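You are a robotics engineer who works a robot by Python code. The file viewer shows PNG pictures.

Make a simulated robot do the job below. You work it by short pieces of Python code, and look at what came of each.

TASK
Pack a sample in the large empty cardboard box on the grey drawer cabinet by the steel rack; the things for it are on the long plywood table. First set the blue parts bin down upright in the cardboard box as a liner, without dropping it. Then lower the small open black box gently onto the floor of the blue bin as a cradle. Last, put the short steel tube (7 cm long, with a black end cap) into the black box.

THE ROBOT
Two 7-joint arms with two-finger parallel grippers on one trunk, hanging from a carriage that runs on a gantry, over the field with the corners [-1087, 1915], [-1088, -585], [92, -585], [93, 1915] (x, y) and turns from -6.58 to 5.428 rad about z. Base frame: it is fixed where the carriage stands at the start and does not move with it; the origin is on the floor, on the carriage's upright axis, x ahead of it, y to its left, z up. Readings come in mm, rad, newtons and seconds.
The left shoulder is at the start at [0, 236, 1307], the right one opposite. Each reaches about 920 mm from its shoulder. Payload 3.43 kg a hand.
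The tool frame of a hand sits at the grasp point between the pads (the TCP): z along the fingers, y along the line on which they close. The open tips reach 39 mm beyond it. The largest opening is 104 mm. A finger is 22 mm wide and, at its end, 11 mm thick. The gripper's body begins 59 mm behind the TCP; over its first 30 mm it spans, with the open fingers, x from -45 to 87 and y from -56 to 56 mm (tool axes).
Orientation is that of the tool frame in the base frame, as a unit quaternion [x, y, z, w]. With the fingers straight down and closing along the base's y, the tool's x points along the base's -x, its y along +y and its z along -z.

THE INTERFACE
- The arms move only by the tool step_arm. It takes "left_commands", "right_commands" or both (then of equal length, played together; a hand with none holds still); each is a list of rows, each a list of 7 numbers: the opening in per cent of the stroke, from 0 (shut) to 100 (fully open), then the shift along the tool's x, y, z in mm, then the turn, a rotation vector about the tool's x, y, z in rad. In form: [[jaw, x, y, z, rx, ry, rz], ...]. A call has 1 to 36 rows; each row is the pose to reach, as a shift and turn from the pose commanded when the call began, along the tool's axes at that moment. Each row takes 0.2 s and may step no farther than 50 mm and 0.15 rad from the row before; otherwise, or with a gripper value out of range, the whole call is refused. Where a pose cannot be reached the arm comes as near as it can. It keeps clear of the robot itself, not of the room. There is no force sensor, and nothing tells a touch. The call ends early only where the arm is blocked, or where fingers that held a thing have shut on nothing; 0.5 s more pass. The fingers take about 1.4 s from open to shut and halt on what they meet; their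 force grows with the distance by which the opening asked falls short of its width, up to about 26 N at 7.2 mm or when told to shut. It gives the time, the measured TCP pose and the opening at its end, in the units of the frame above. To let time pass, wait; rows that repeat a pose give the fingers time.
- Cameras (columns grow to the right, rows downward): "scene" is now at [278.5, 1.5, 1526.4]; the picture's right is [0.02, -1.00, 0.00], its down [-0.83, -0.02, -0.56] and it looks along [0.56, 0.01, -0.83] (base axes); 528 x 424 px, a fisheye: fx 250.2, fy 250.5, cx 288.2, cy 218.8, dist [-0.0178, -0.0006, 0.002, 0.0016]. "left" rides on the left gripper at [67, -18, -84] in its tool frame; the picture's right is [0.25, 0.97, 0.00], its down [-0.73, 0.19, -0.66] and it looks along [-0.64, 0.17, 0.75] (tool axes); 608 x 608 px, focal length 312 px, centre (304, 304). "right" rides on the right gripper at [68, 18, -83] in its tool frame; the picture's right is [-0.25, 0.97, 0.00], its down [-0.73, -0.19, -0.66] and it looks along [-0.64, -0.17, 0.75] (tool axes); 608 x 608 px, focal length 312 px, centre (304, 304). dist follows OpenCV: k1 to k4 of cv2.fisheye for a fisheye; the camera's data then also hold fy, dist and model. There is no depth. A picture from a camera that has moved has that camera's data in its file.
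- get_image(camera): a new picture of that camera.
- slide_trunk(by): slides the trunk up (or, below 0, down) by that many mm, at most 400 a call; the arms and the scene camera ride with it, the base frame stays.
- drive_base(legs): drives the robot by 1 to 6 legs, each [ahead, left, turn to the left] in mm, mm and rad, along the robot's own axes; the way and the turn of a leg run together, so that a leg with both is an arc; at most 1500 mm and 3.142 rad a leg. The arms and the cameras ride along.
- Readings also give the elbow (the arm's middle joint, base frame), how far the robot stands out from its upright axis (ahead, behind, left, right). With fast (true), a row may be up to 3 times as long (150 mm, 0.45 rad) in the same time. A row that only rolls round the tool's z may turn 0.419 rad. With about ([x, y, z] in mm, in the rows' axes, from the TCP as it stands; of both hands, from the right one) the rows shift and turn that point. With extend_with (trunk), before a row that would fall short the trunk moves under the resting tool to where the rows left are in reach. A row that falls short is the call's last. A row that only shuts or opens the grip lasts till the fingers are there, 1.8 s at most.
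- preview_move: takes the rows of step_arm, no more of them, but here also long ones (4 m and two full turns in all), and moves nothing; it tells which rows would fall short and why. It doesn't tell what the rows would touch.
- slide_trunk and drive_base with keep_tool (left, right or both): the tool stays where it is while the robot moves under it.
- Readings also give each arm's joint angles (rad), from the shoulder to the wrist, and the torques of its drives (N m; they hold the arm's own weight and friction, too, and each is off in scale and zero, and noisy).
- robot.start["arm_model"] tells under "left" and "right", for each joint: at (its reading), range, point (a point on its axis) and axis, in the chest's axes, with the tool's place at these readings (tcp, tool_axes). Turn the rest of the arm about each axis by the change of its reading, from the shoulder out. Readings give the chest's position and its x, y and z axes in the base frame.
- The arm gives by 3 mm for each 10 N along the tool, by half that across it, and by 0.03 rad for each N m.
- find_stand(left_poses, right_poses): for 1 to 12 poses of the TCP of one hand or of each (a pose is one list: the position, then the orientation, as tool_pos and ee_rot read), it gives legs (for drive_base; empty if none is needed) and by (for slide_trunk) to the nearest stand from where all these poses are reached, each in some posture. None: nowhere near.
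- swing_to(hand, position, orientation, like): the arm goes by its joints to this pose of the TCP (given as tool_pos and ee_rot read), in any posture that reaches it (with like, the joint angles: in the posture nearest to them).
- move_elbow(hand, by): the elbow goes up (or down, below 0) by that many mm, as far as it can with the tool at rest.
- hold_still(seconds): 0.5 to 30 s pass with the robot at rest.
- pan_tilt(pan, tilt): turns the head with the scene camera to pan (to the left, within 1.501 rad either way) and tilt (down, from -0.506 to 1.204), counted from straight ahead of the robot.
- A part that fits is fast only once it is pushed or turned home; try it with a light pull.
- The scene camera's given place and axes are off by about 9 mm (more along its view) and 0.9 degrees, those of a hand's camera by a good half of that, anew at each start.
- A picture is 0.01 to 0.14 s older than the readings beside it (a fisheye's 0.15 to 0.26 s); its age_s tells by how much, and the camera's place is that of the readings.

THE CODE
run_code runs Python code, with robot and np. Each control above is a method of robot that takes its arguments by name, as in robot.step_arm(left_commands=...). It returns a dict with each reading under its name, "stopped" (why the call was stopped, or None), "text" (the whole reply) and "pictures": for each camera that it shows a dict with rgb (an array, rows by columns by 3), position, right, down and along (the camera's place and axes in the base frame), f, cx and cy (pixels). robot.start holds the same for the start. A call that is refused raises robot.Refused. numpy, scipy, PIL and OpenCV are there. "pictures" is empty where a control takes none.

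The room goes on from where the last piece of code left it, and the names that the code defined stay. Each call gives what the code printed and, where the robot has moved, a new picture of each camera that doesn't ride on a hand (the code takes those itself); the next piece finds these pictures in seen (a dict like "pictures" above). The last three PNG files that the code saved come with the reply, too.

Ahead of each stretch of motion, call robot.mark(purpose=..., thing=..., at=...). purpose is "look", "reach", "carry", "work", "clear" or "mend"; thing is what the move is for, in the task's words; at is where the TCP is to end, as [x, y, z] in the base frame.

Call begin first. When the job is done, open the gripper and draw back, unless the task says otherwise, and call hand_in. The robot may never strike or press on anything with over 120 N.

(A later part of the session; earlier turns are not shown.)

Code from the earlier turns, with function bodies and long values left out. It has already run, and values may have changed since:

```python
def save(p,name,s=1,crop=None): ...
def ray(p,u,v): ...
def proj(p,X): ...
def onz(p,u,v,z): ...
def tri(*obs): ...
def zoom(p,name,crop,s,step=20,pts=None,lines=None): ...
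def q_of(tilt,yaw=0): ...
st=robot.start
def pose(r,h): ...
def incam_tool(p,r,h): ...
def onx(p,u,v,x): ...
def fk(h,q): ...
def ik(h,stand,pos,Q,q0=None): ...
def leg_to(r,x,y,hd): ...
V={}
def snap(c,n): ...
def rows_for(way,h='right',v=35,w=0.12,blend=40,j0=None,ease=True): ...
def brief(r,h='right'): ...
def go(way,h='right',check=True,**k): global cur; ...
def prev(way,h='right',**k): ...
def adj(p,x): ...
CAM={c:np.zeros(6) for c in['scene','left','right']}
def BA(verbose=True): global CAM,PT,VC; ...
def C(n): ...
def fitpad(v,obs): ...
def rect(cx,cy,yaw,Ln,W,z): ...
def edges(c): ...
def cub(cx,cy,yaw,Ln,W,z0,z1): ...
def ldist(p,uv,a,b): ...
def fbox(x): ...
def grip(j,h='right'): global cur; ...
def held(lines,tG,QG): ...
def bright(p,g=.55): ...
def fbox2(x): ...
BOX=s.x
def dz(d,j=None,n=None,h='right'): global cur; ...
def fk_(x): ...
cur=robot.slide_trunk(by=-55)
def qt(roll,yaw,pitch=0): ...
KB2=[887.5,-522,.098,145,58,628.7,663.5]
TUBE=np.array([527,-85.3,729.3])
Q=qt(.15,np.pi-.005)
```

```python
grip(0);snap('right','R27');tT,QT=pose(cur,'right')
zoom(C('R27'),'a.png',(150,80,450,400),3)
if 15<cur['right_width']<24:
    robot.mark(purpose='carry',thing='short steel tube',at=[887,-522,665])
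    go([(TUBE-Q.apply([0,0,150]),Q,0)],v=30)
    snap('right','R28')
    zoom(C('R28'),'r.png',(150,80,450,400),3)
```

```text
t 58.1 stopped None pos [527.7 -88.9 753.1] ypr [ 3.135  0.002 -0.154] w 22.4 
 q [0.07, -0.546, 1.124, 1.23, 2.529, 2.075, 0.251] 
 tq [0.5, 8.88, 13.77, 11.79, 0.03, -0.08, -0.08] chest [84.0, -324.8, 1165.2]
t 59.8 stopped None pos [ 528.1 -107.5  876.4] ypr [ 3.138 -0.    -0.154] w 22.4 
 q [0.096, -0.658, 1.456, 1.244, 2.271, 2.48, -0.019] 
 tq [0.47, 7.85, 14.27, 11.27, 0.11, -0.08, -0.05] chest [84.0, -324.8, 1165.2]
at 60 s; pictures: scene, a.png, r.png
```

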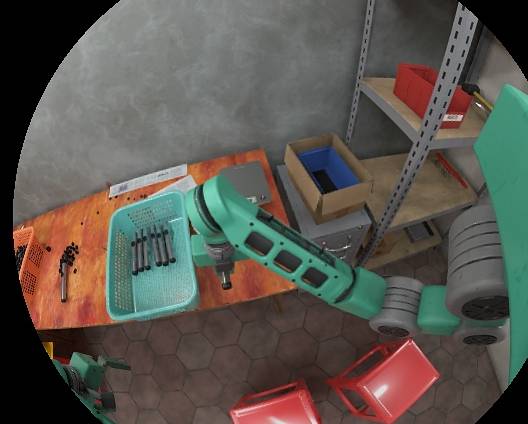

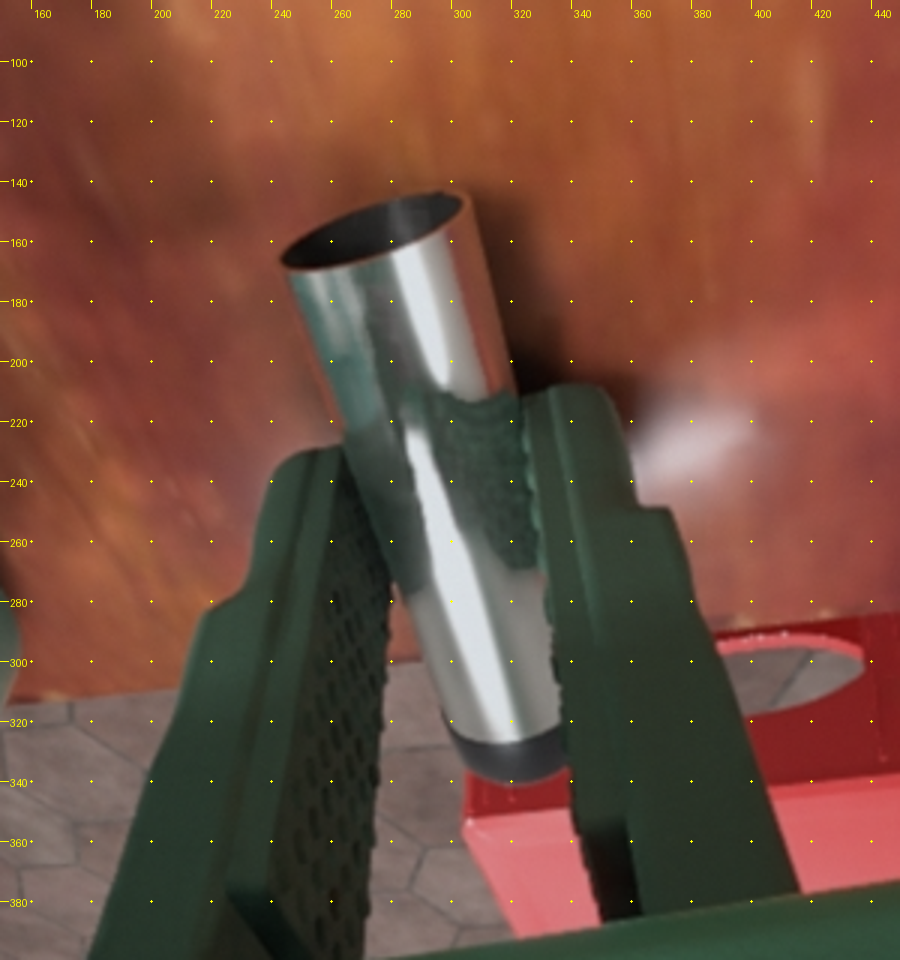

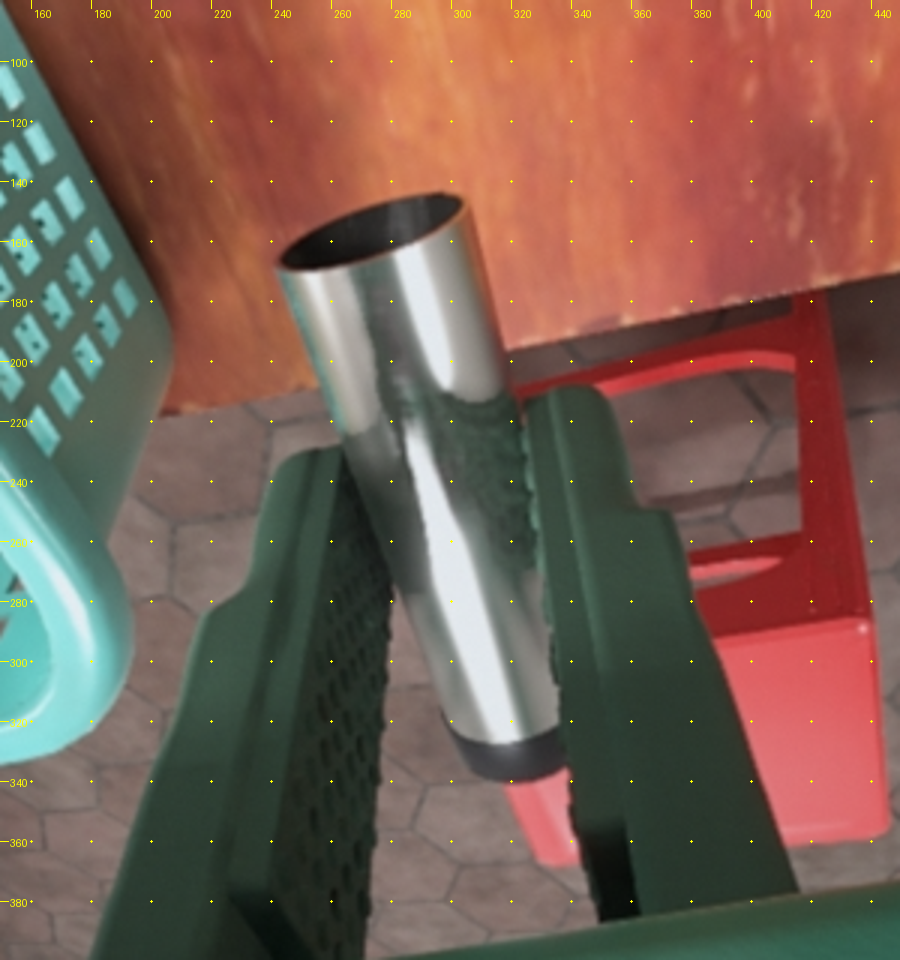

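```python
print('lip',onz(C('R24'),335,299,753),onz(C('R24'),335,315,753))
Qp=q_of(0,np.pi+.096)
way=[((600,-200,900),qt(.1,np.pi+.02),0),((877,-523,890),Qp,0),((877,-523,770),Qp,0)]
r=prev(way+[((877,-523,660),Qp,0)],v=36)
if 'every row is in reach' in r['text']:
    robot.mark(purpose='carry',thing='short steel tube',at=[877,-523,666])
    go(way,v=36)
    snap('right','R29');snap('scene','S29')
    zoom(bright(C('R29'),.55),'r.png',(100,0,500,420),3,lines=edges(rect(*KB2[:5],KB2[6])))
    zoom(C('S29'),'b.png',(260,80,400,250),6,10)
```

```text
lip [ 981.3   -510.142  753.   ] [ 998.128 -511.774  753.   ]
23 every row is in reach
t 64.4 stopped None pos [ 875.5 -523.3  774.2] ypr [-3.046 -0.002  0.002] w 22.4 
 q [1.121, 0.358, 0.803, 0.529, 2.429, 2.087, -0.922] 
 tq [0.79, 19.29, 15.72, 12.08, -0.11, -0.02, -0.1] chest [83.2, -324.9, 1162.2]
at 64 s; pictures: scene, r.png, b.png
```

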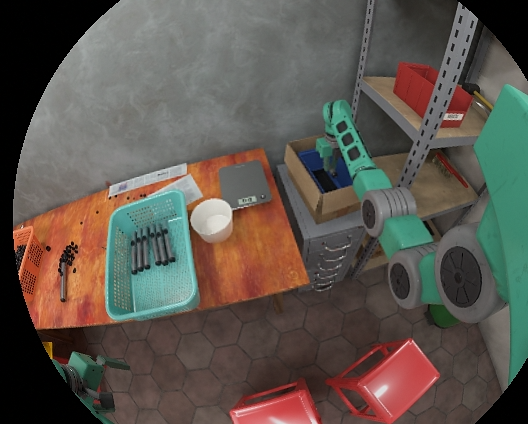

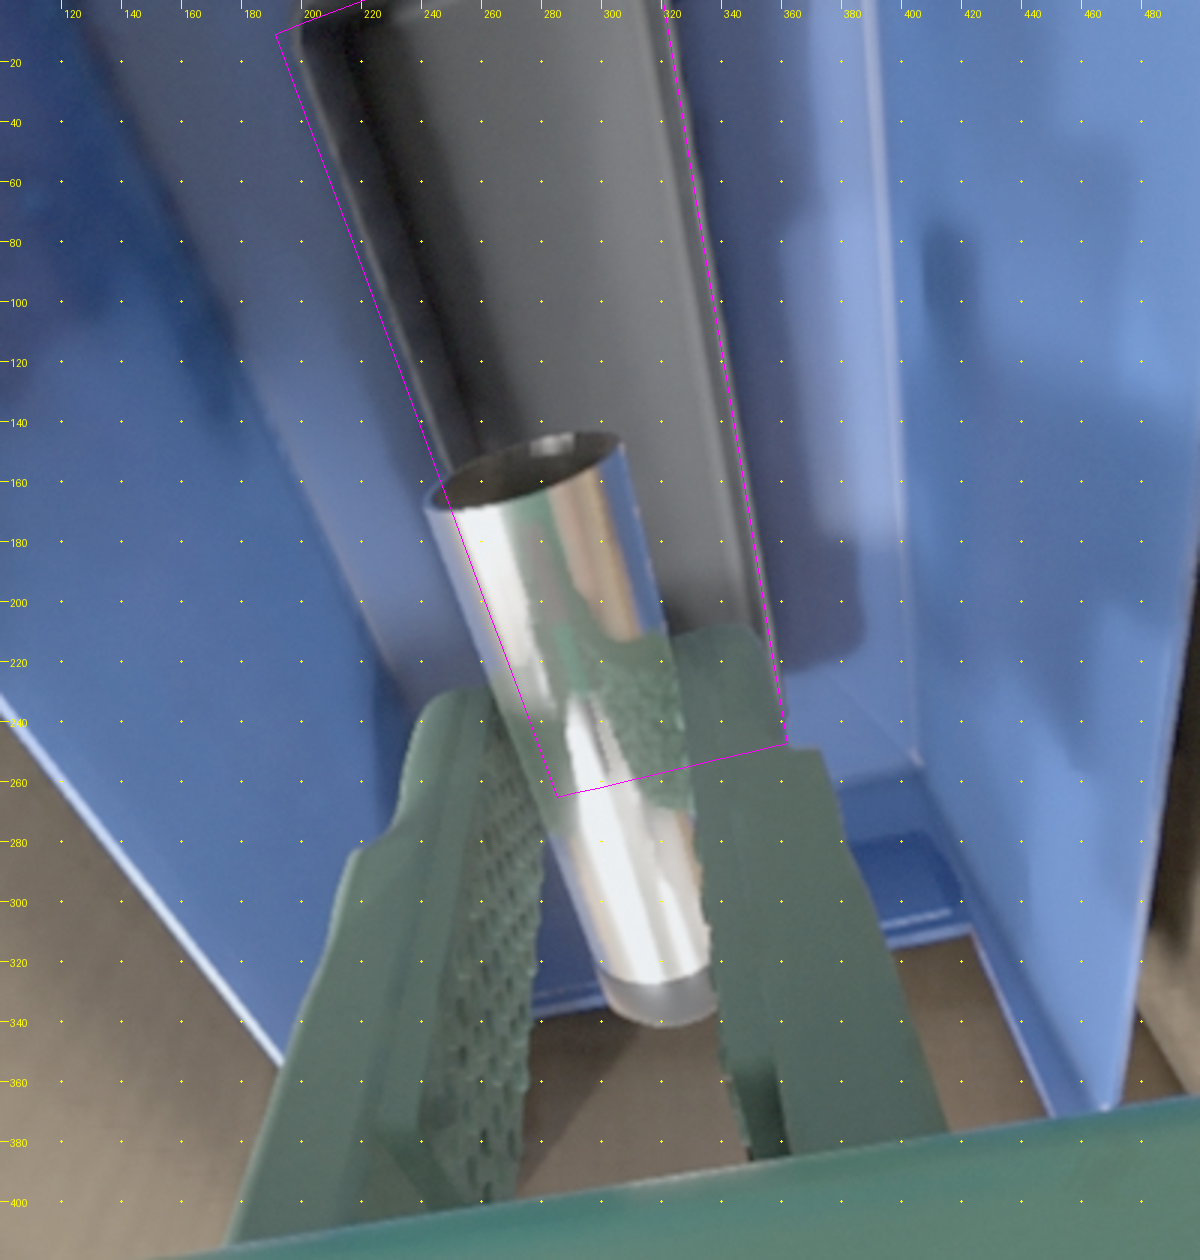

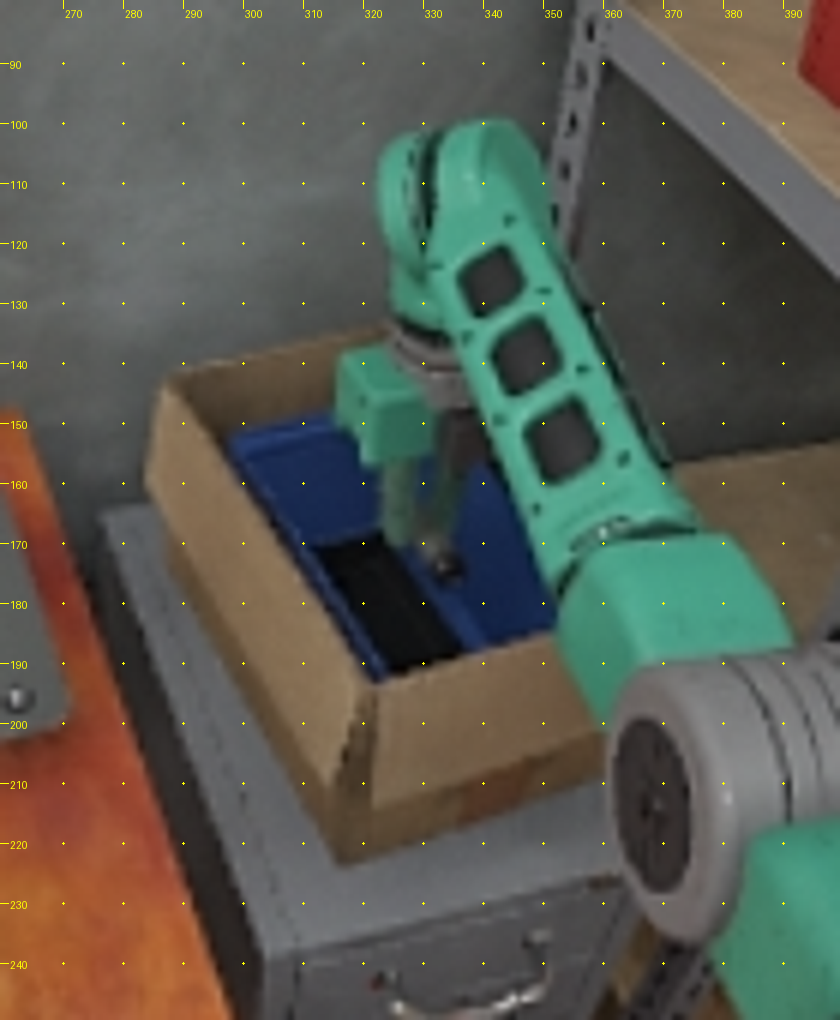

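```python
WT=adj(incam_tool(V['R0'],st,'right'),CAM['right']);WT['cx']-=.5;WT['cy']-=.5
zz=773-663.5
e=np.array([onz(WT,*uv,zz) for uv in [(197.5,20),(246.5,150),(322,0),(361,235)]]);print(e)
yl=np.polyfit(e[:2,0],e[:2,1],1);yr=np.polyfit(e[2:,0],e[2:,1],1);print(yl,yr)
yc=(yl[1]+yr[1])/2;print(yc)
if abs(yc)<4:
    cur=robot.step_arm(right_commands=[[0,0,float(yc*f),78*f,0,0,0] for f in [.2,.5,.76,.92,1]]);brief(cur)
    snap('right','R30')
    zoom(bright(C('R30'),.55),'r.png',(100,0,500,420),3,lines=edges(rect(*KB2[:5],KB2[6])))
```

```text
[[ 76.371 -27.823 109.5  ]
 [ 18.436 -26.685 109.5  ]
 [ 68.146  29.214 109.5  ]
 [-53.403  29.782 109.5  ]]
[ -0.02  -26.323] [-0.005 29.532]
1.6047837629747583
t 65.9 stopped None pos [ 876.4 -524.3  694.9] ypr [-3.048 -0.002  0.002] w 22.4 
 q [1.124, 0.422, 0.6, 0.506, 2.55, 1.855, -0.803] 
 tq [0.48, 19.26, 15.51, 11.99, -0.03, -0.09, -0.07] chest [83.1, -324.9, 1162.2]
at 66 s; pictures: scene, r.png
```

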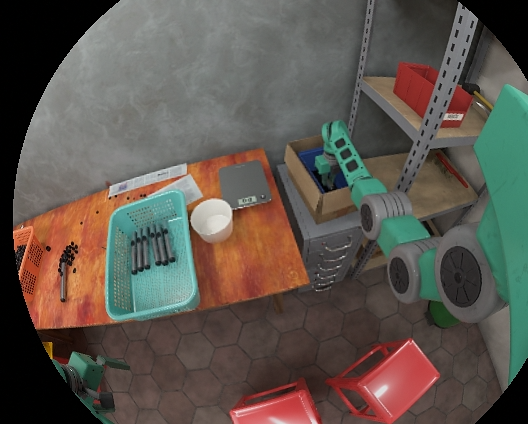

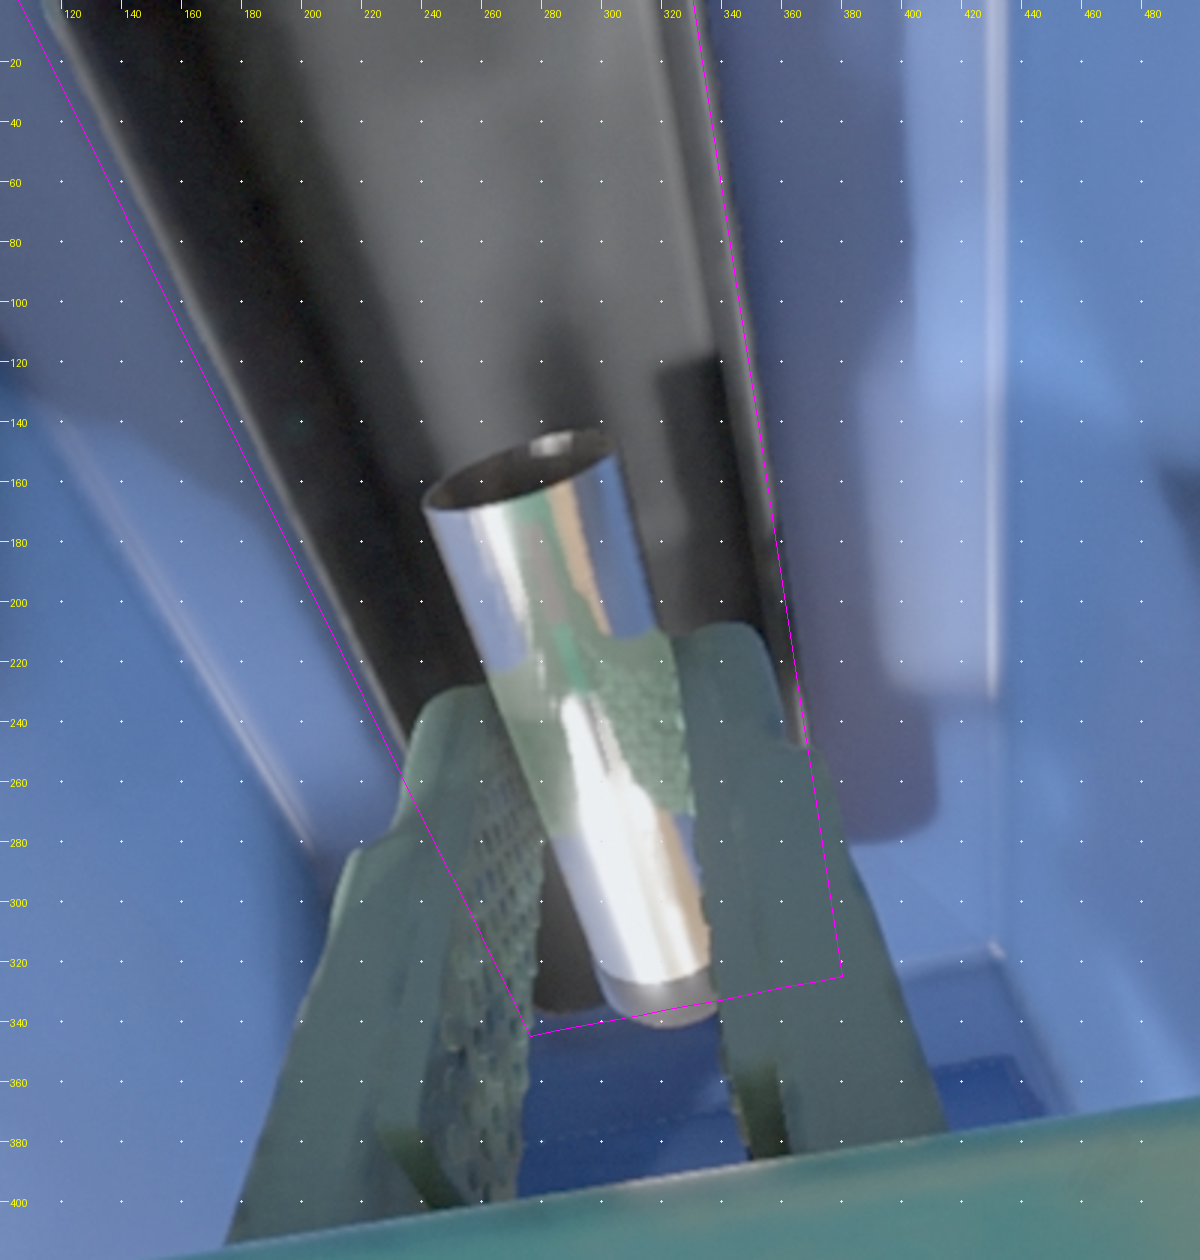

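```python
e=np.array([onz(WT,*uv,32) for uv in [(113,0),(234,250),(332,0),(369,240),(290,338)]]);print(e,onz(WT,321,342,12.5))
yc=float((e[1,1]+e[3,1])/2);print(yc)
assert abs(yc)<2.5
cur=robot.step_arm(right_commands=[[0,3*min(1,2*f),yc*min(1,2*f),29*f,0,0,0] for f in [.3,.62,.85,.95,1]]);brief(cur)
snap('right','R31')
zoom(bright(C('R31'),.55),'r.png',(60,0,500,420),2.7)
```

```text
[[ 79.224 -30.113  32.   ]
 [ -1.305 -29.48   32.   ]
 [ 64.133  26.954  32.   ]
 [-11.642  27.633  32.   ]
 [-61.141 -21.911  32.   ]] [-47.477  -2.324  12.5  ]
-0.9233069311374802
t 67.4 stopped None pos [ 880.1 -523.1  667.1] ypr [-3.048 -0.002  0.002] w 22.4 
 q [1.122, 0.49, 0.497, 0.468, 2.599, 1.752, -0.754] 
 tq [0.71, 18.98, 14.73, 11.46, -0.05, -0.09, -0.08] chest [83.2, -324.9, 1162.2]
at 67 s; pictures: scene, r.png
```

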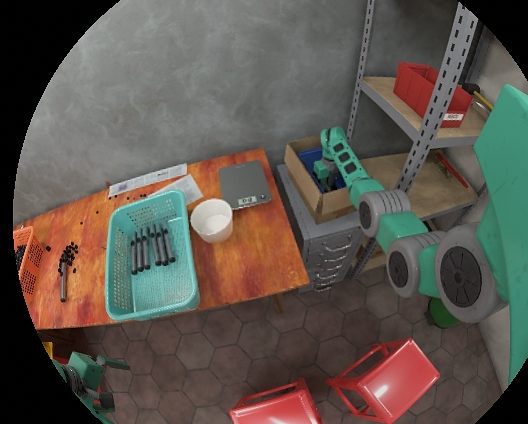

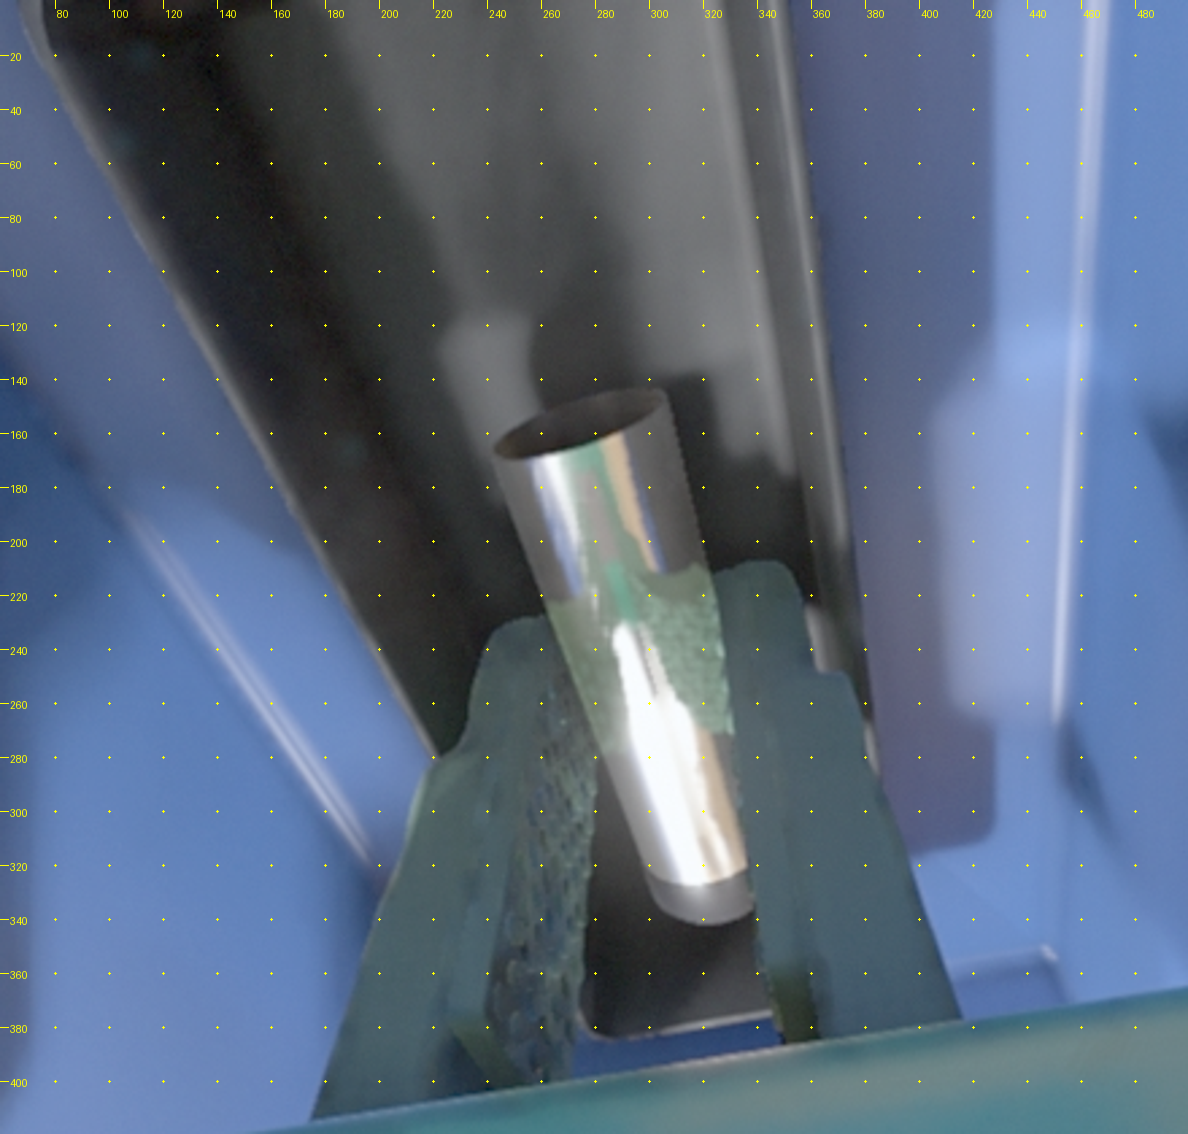

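```python
robot.mark(purpose='clear',thing='short steel tube',at=[880,-523,880])
grip(25.5)
snap('right','R32')
zoom(bright(C('R32'),.55),'r.png',(60,0,500,420),2.7)
```

```text
t 68.6 stopped None pos [ 878.6 -523.6  666.2] ypr [-3.05  -0.002  0.01 ] w 26.6 
 q [1.119, 0.483, 0.501, 0.469, 2.59, 1.752, -0.75] 
 tq [0.7, 20.2, 14.79, 11.49, -0.07, -0.02, -0.1] chest [83.0, -324.9, 1162.2]
at 69 s; pictures: scene, r.png
```

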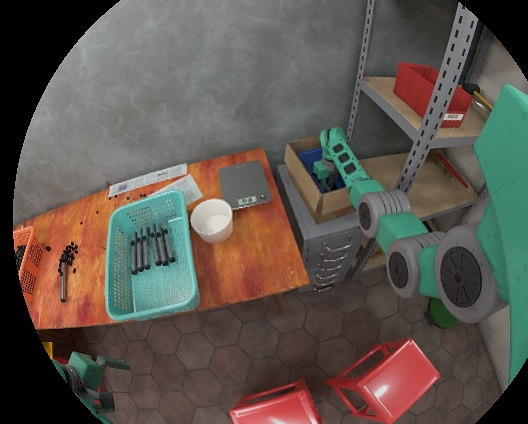

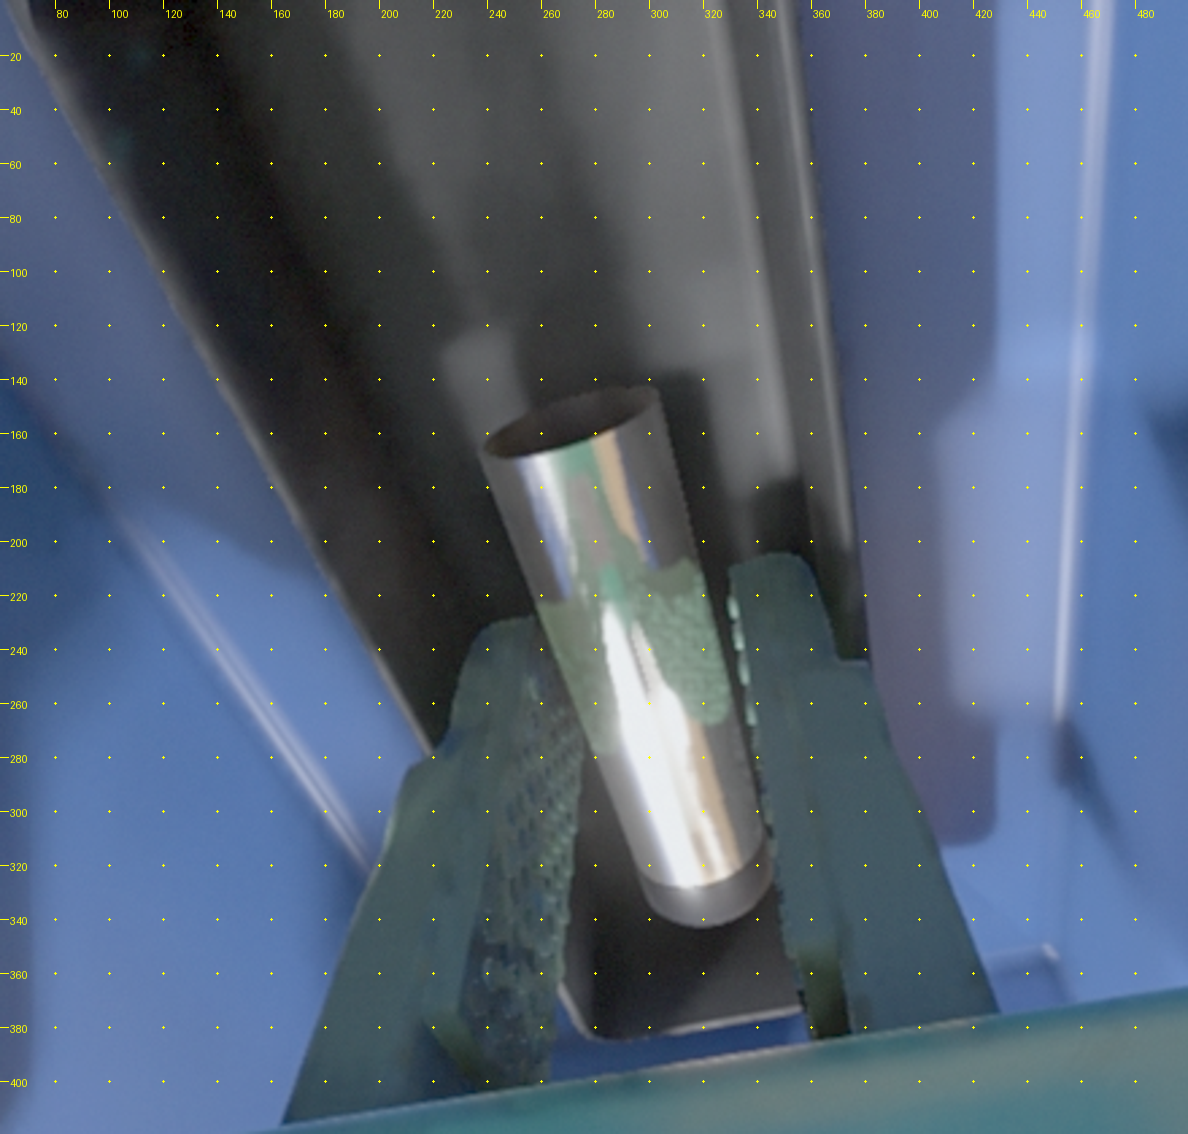

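```python
cur=robot.step_arm(right_commands=[[25.5,0,0,-d,0,0,0] for d in [6,20,38]]);brief(cur)
snap('right','R33')
zoom(bright(C('R33'),.55),'r.png',(60,0,500,420),2.4,lines=edges(rect(*KB2[:5],KB2[6])))
```

```text
t 69.7 stopped None pos [ 879.3 -523.5  703.7] ypr [-3.05  -0.002  0.01 ] w 26.6 
 q [1.119, 0.426, 0.609, 0.513, 2.532, 1.876, -0.81] 
 tq [0.8, 19.87, 14.86, 11.3, -0.17, 0.06, -0.12] chest [83.0, -324.9, 1162.2]
at 70 s; pictures: scene, r.png
```

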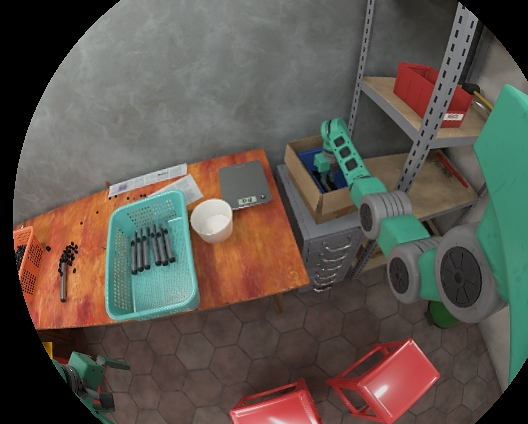

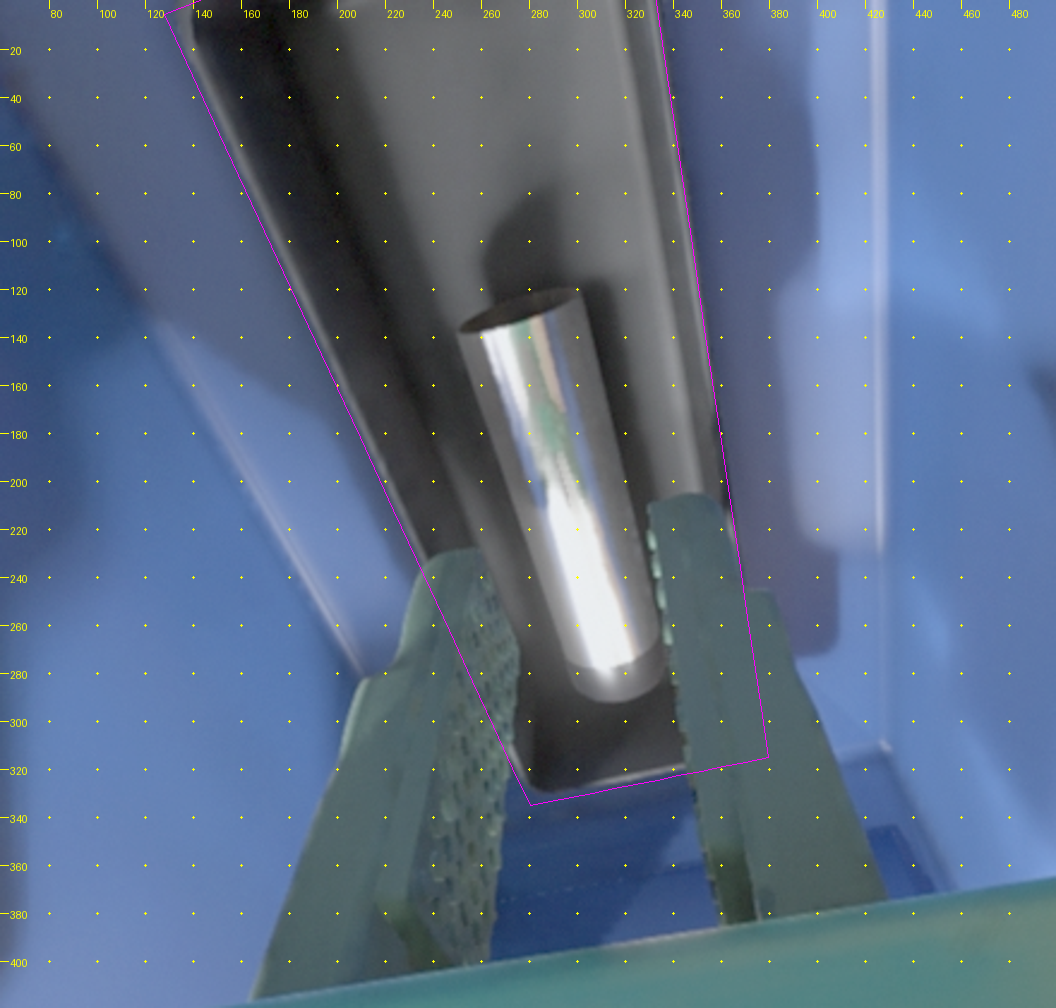

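```python
robot.mark(purpose='clear',thing='short steel tube',at=[850,-500,950])
go([((879,-523.5,850),Qp,60),((850,-500,950),Qp,100)],v=36)
snap('right','R34');snap('scene','S34')
zoom(bright(C('R34'),.7),'r.png',(0,0,608,460),1.8)
zoom(bright(C('S34'),.7),'b.png',(0,100,400,340),3.6,50,lines=edges(rect(*BOX[:6])))
```

```text
t 72.0 stopped None pos [ 850.1 -502.6  951.6] ypr [-3.042 -0.002 -0.004] w 104.0 
 q [1.093, 0.307, 1.269, 0.414, 2.047, 2.642, -1.286] 
 tq [0.39, 18.17, 15.05, 11.39, 0.03, -0.11, -0.05] chest [83.2, -325.0, 1162.2]
at 72 s; pictures: scene, r.png, b.png
```

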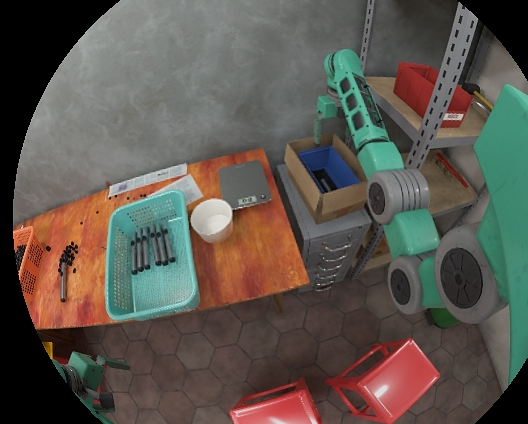

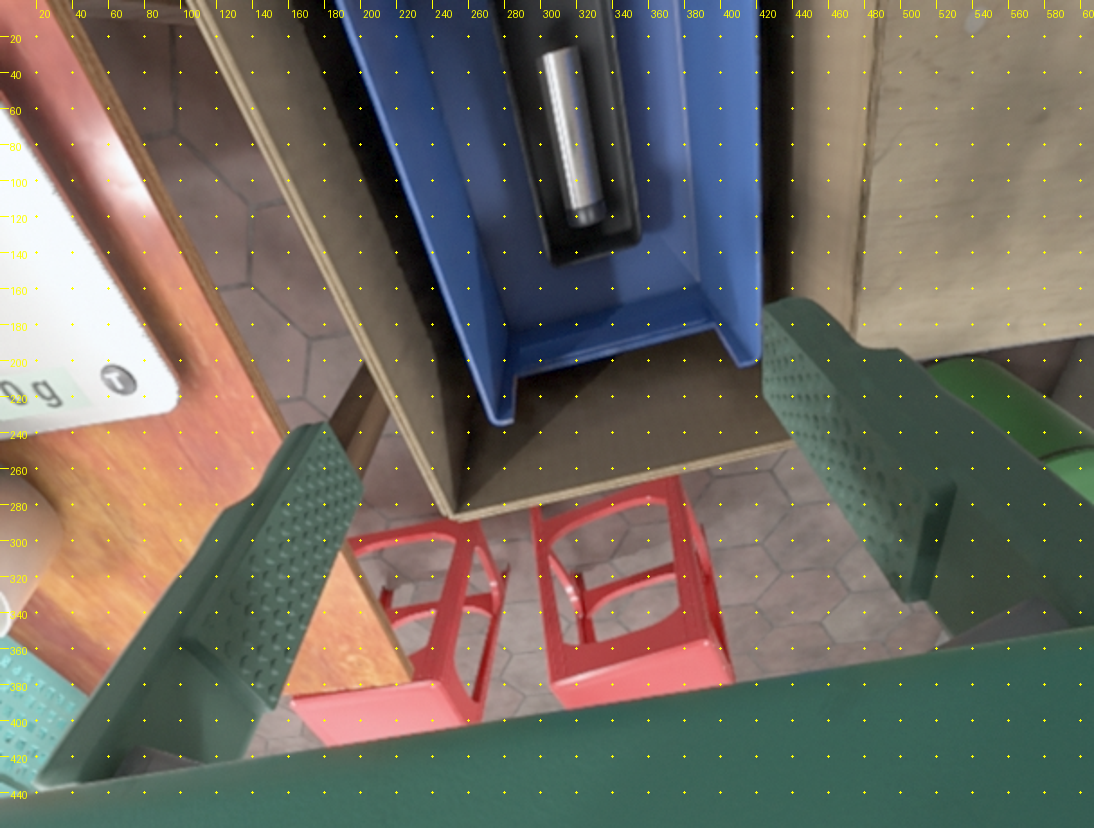

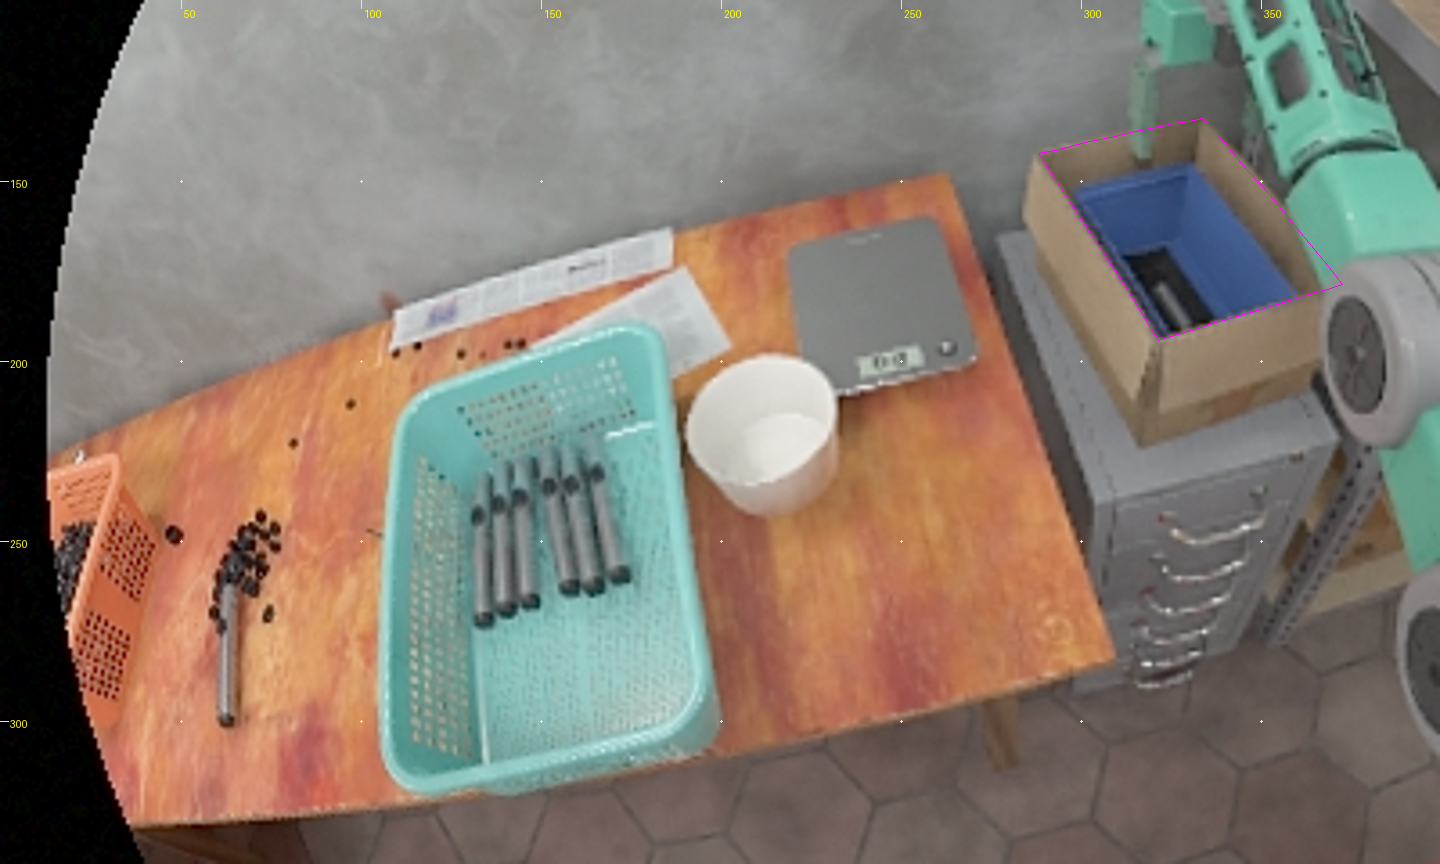

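Request:
hand_in()

```text
Handed in.
```

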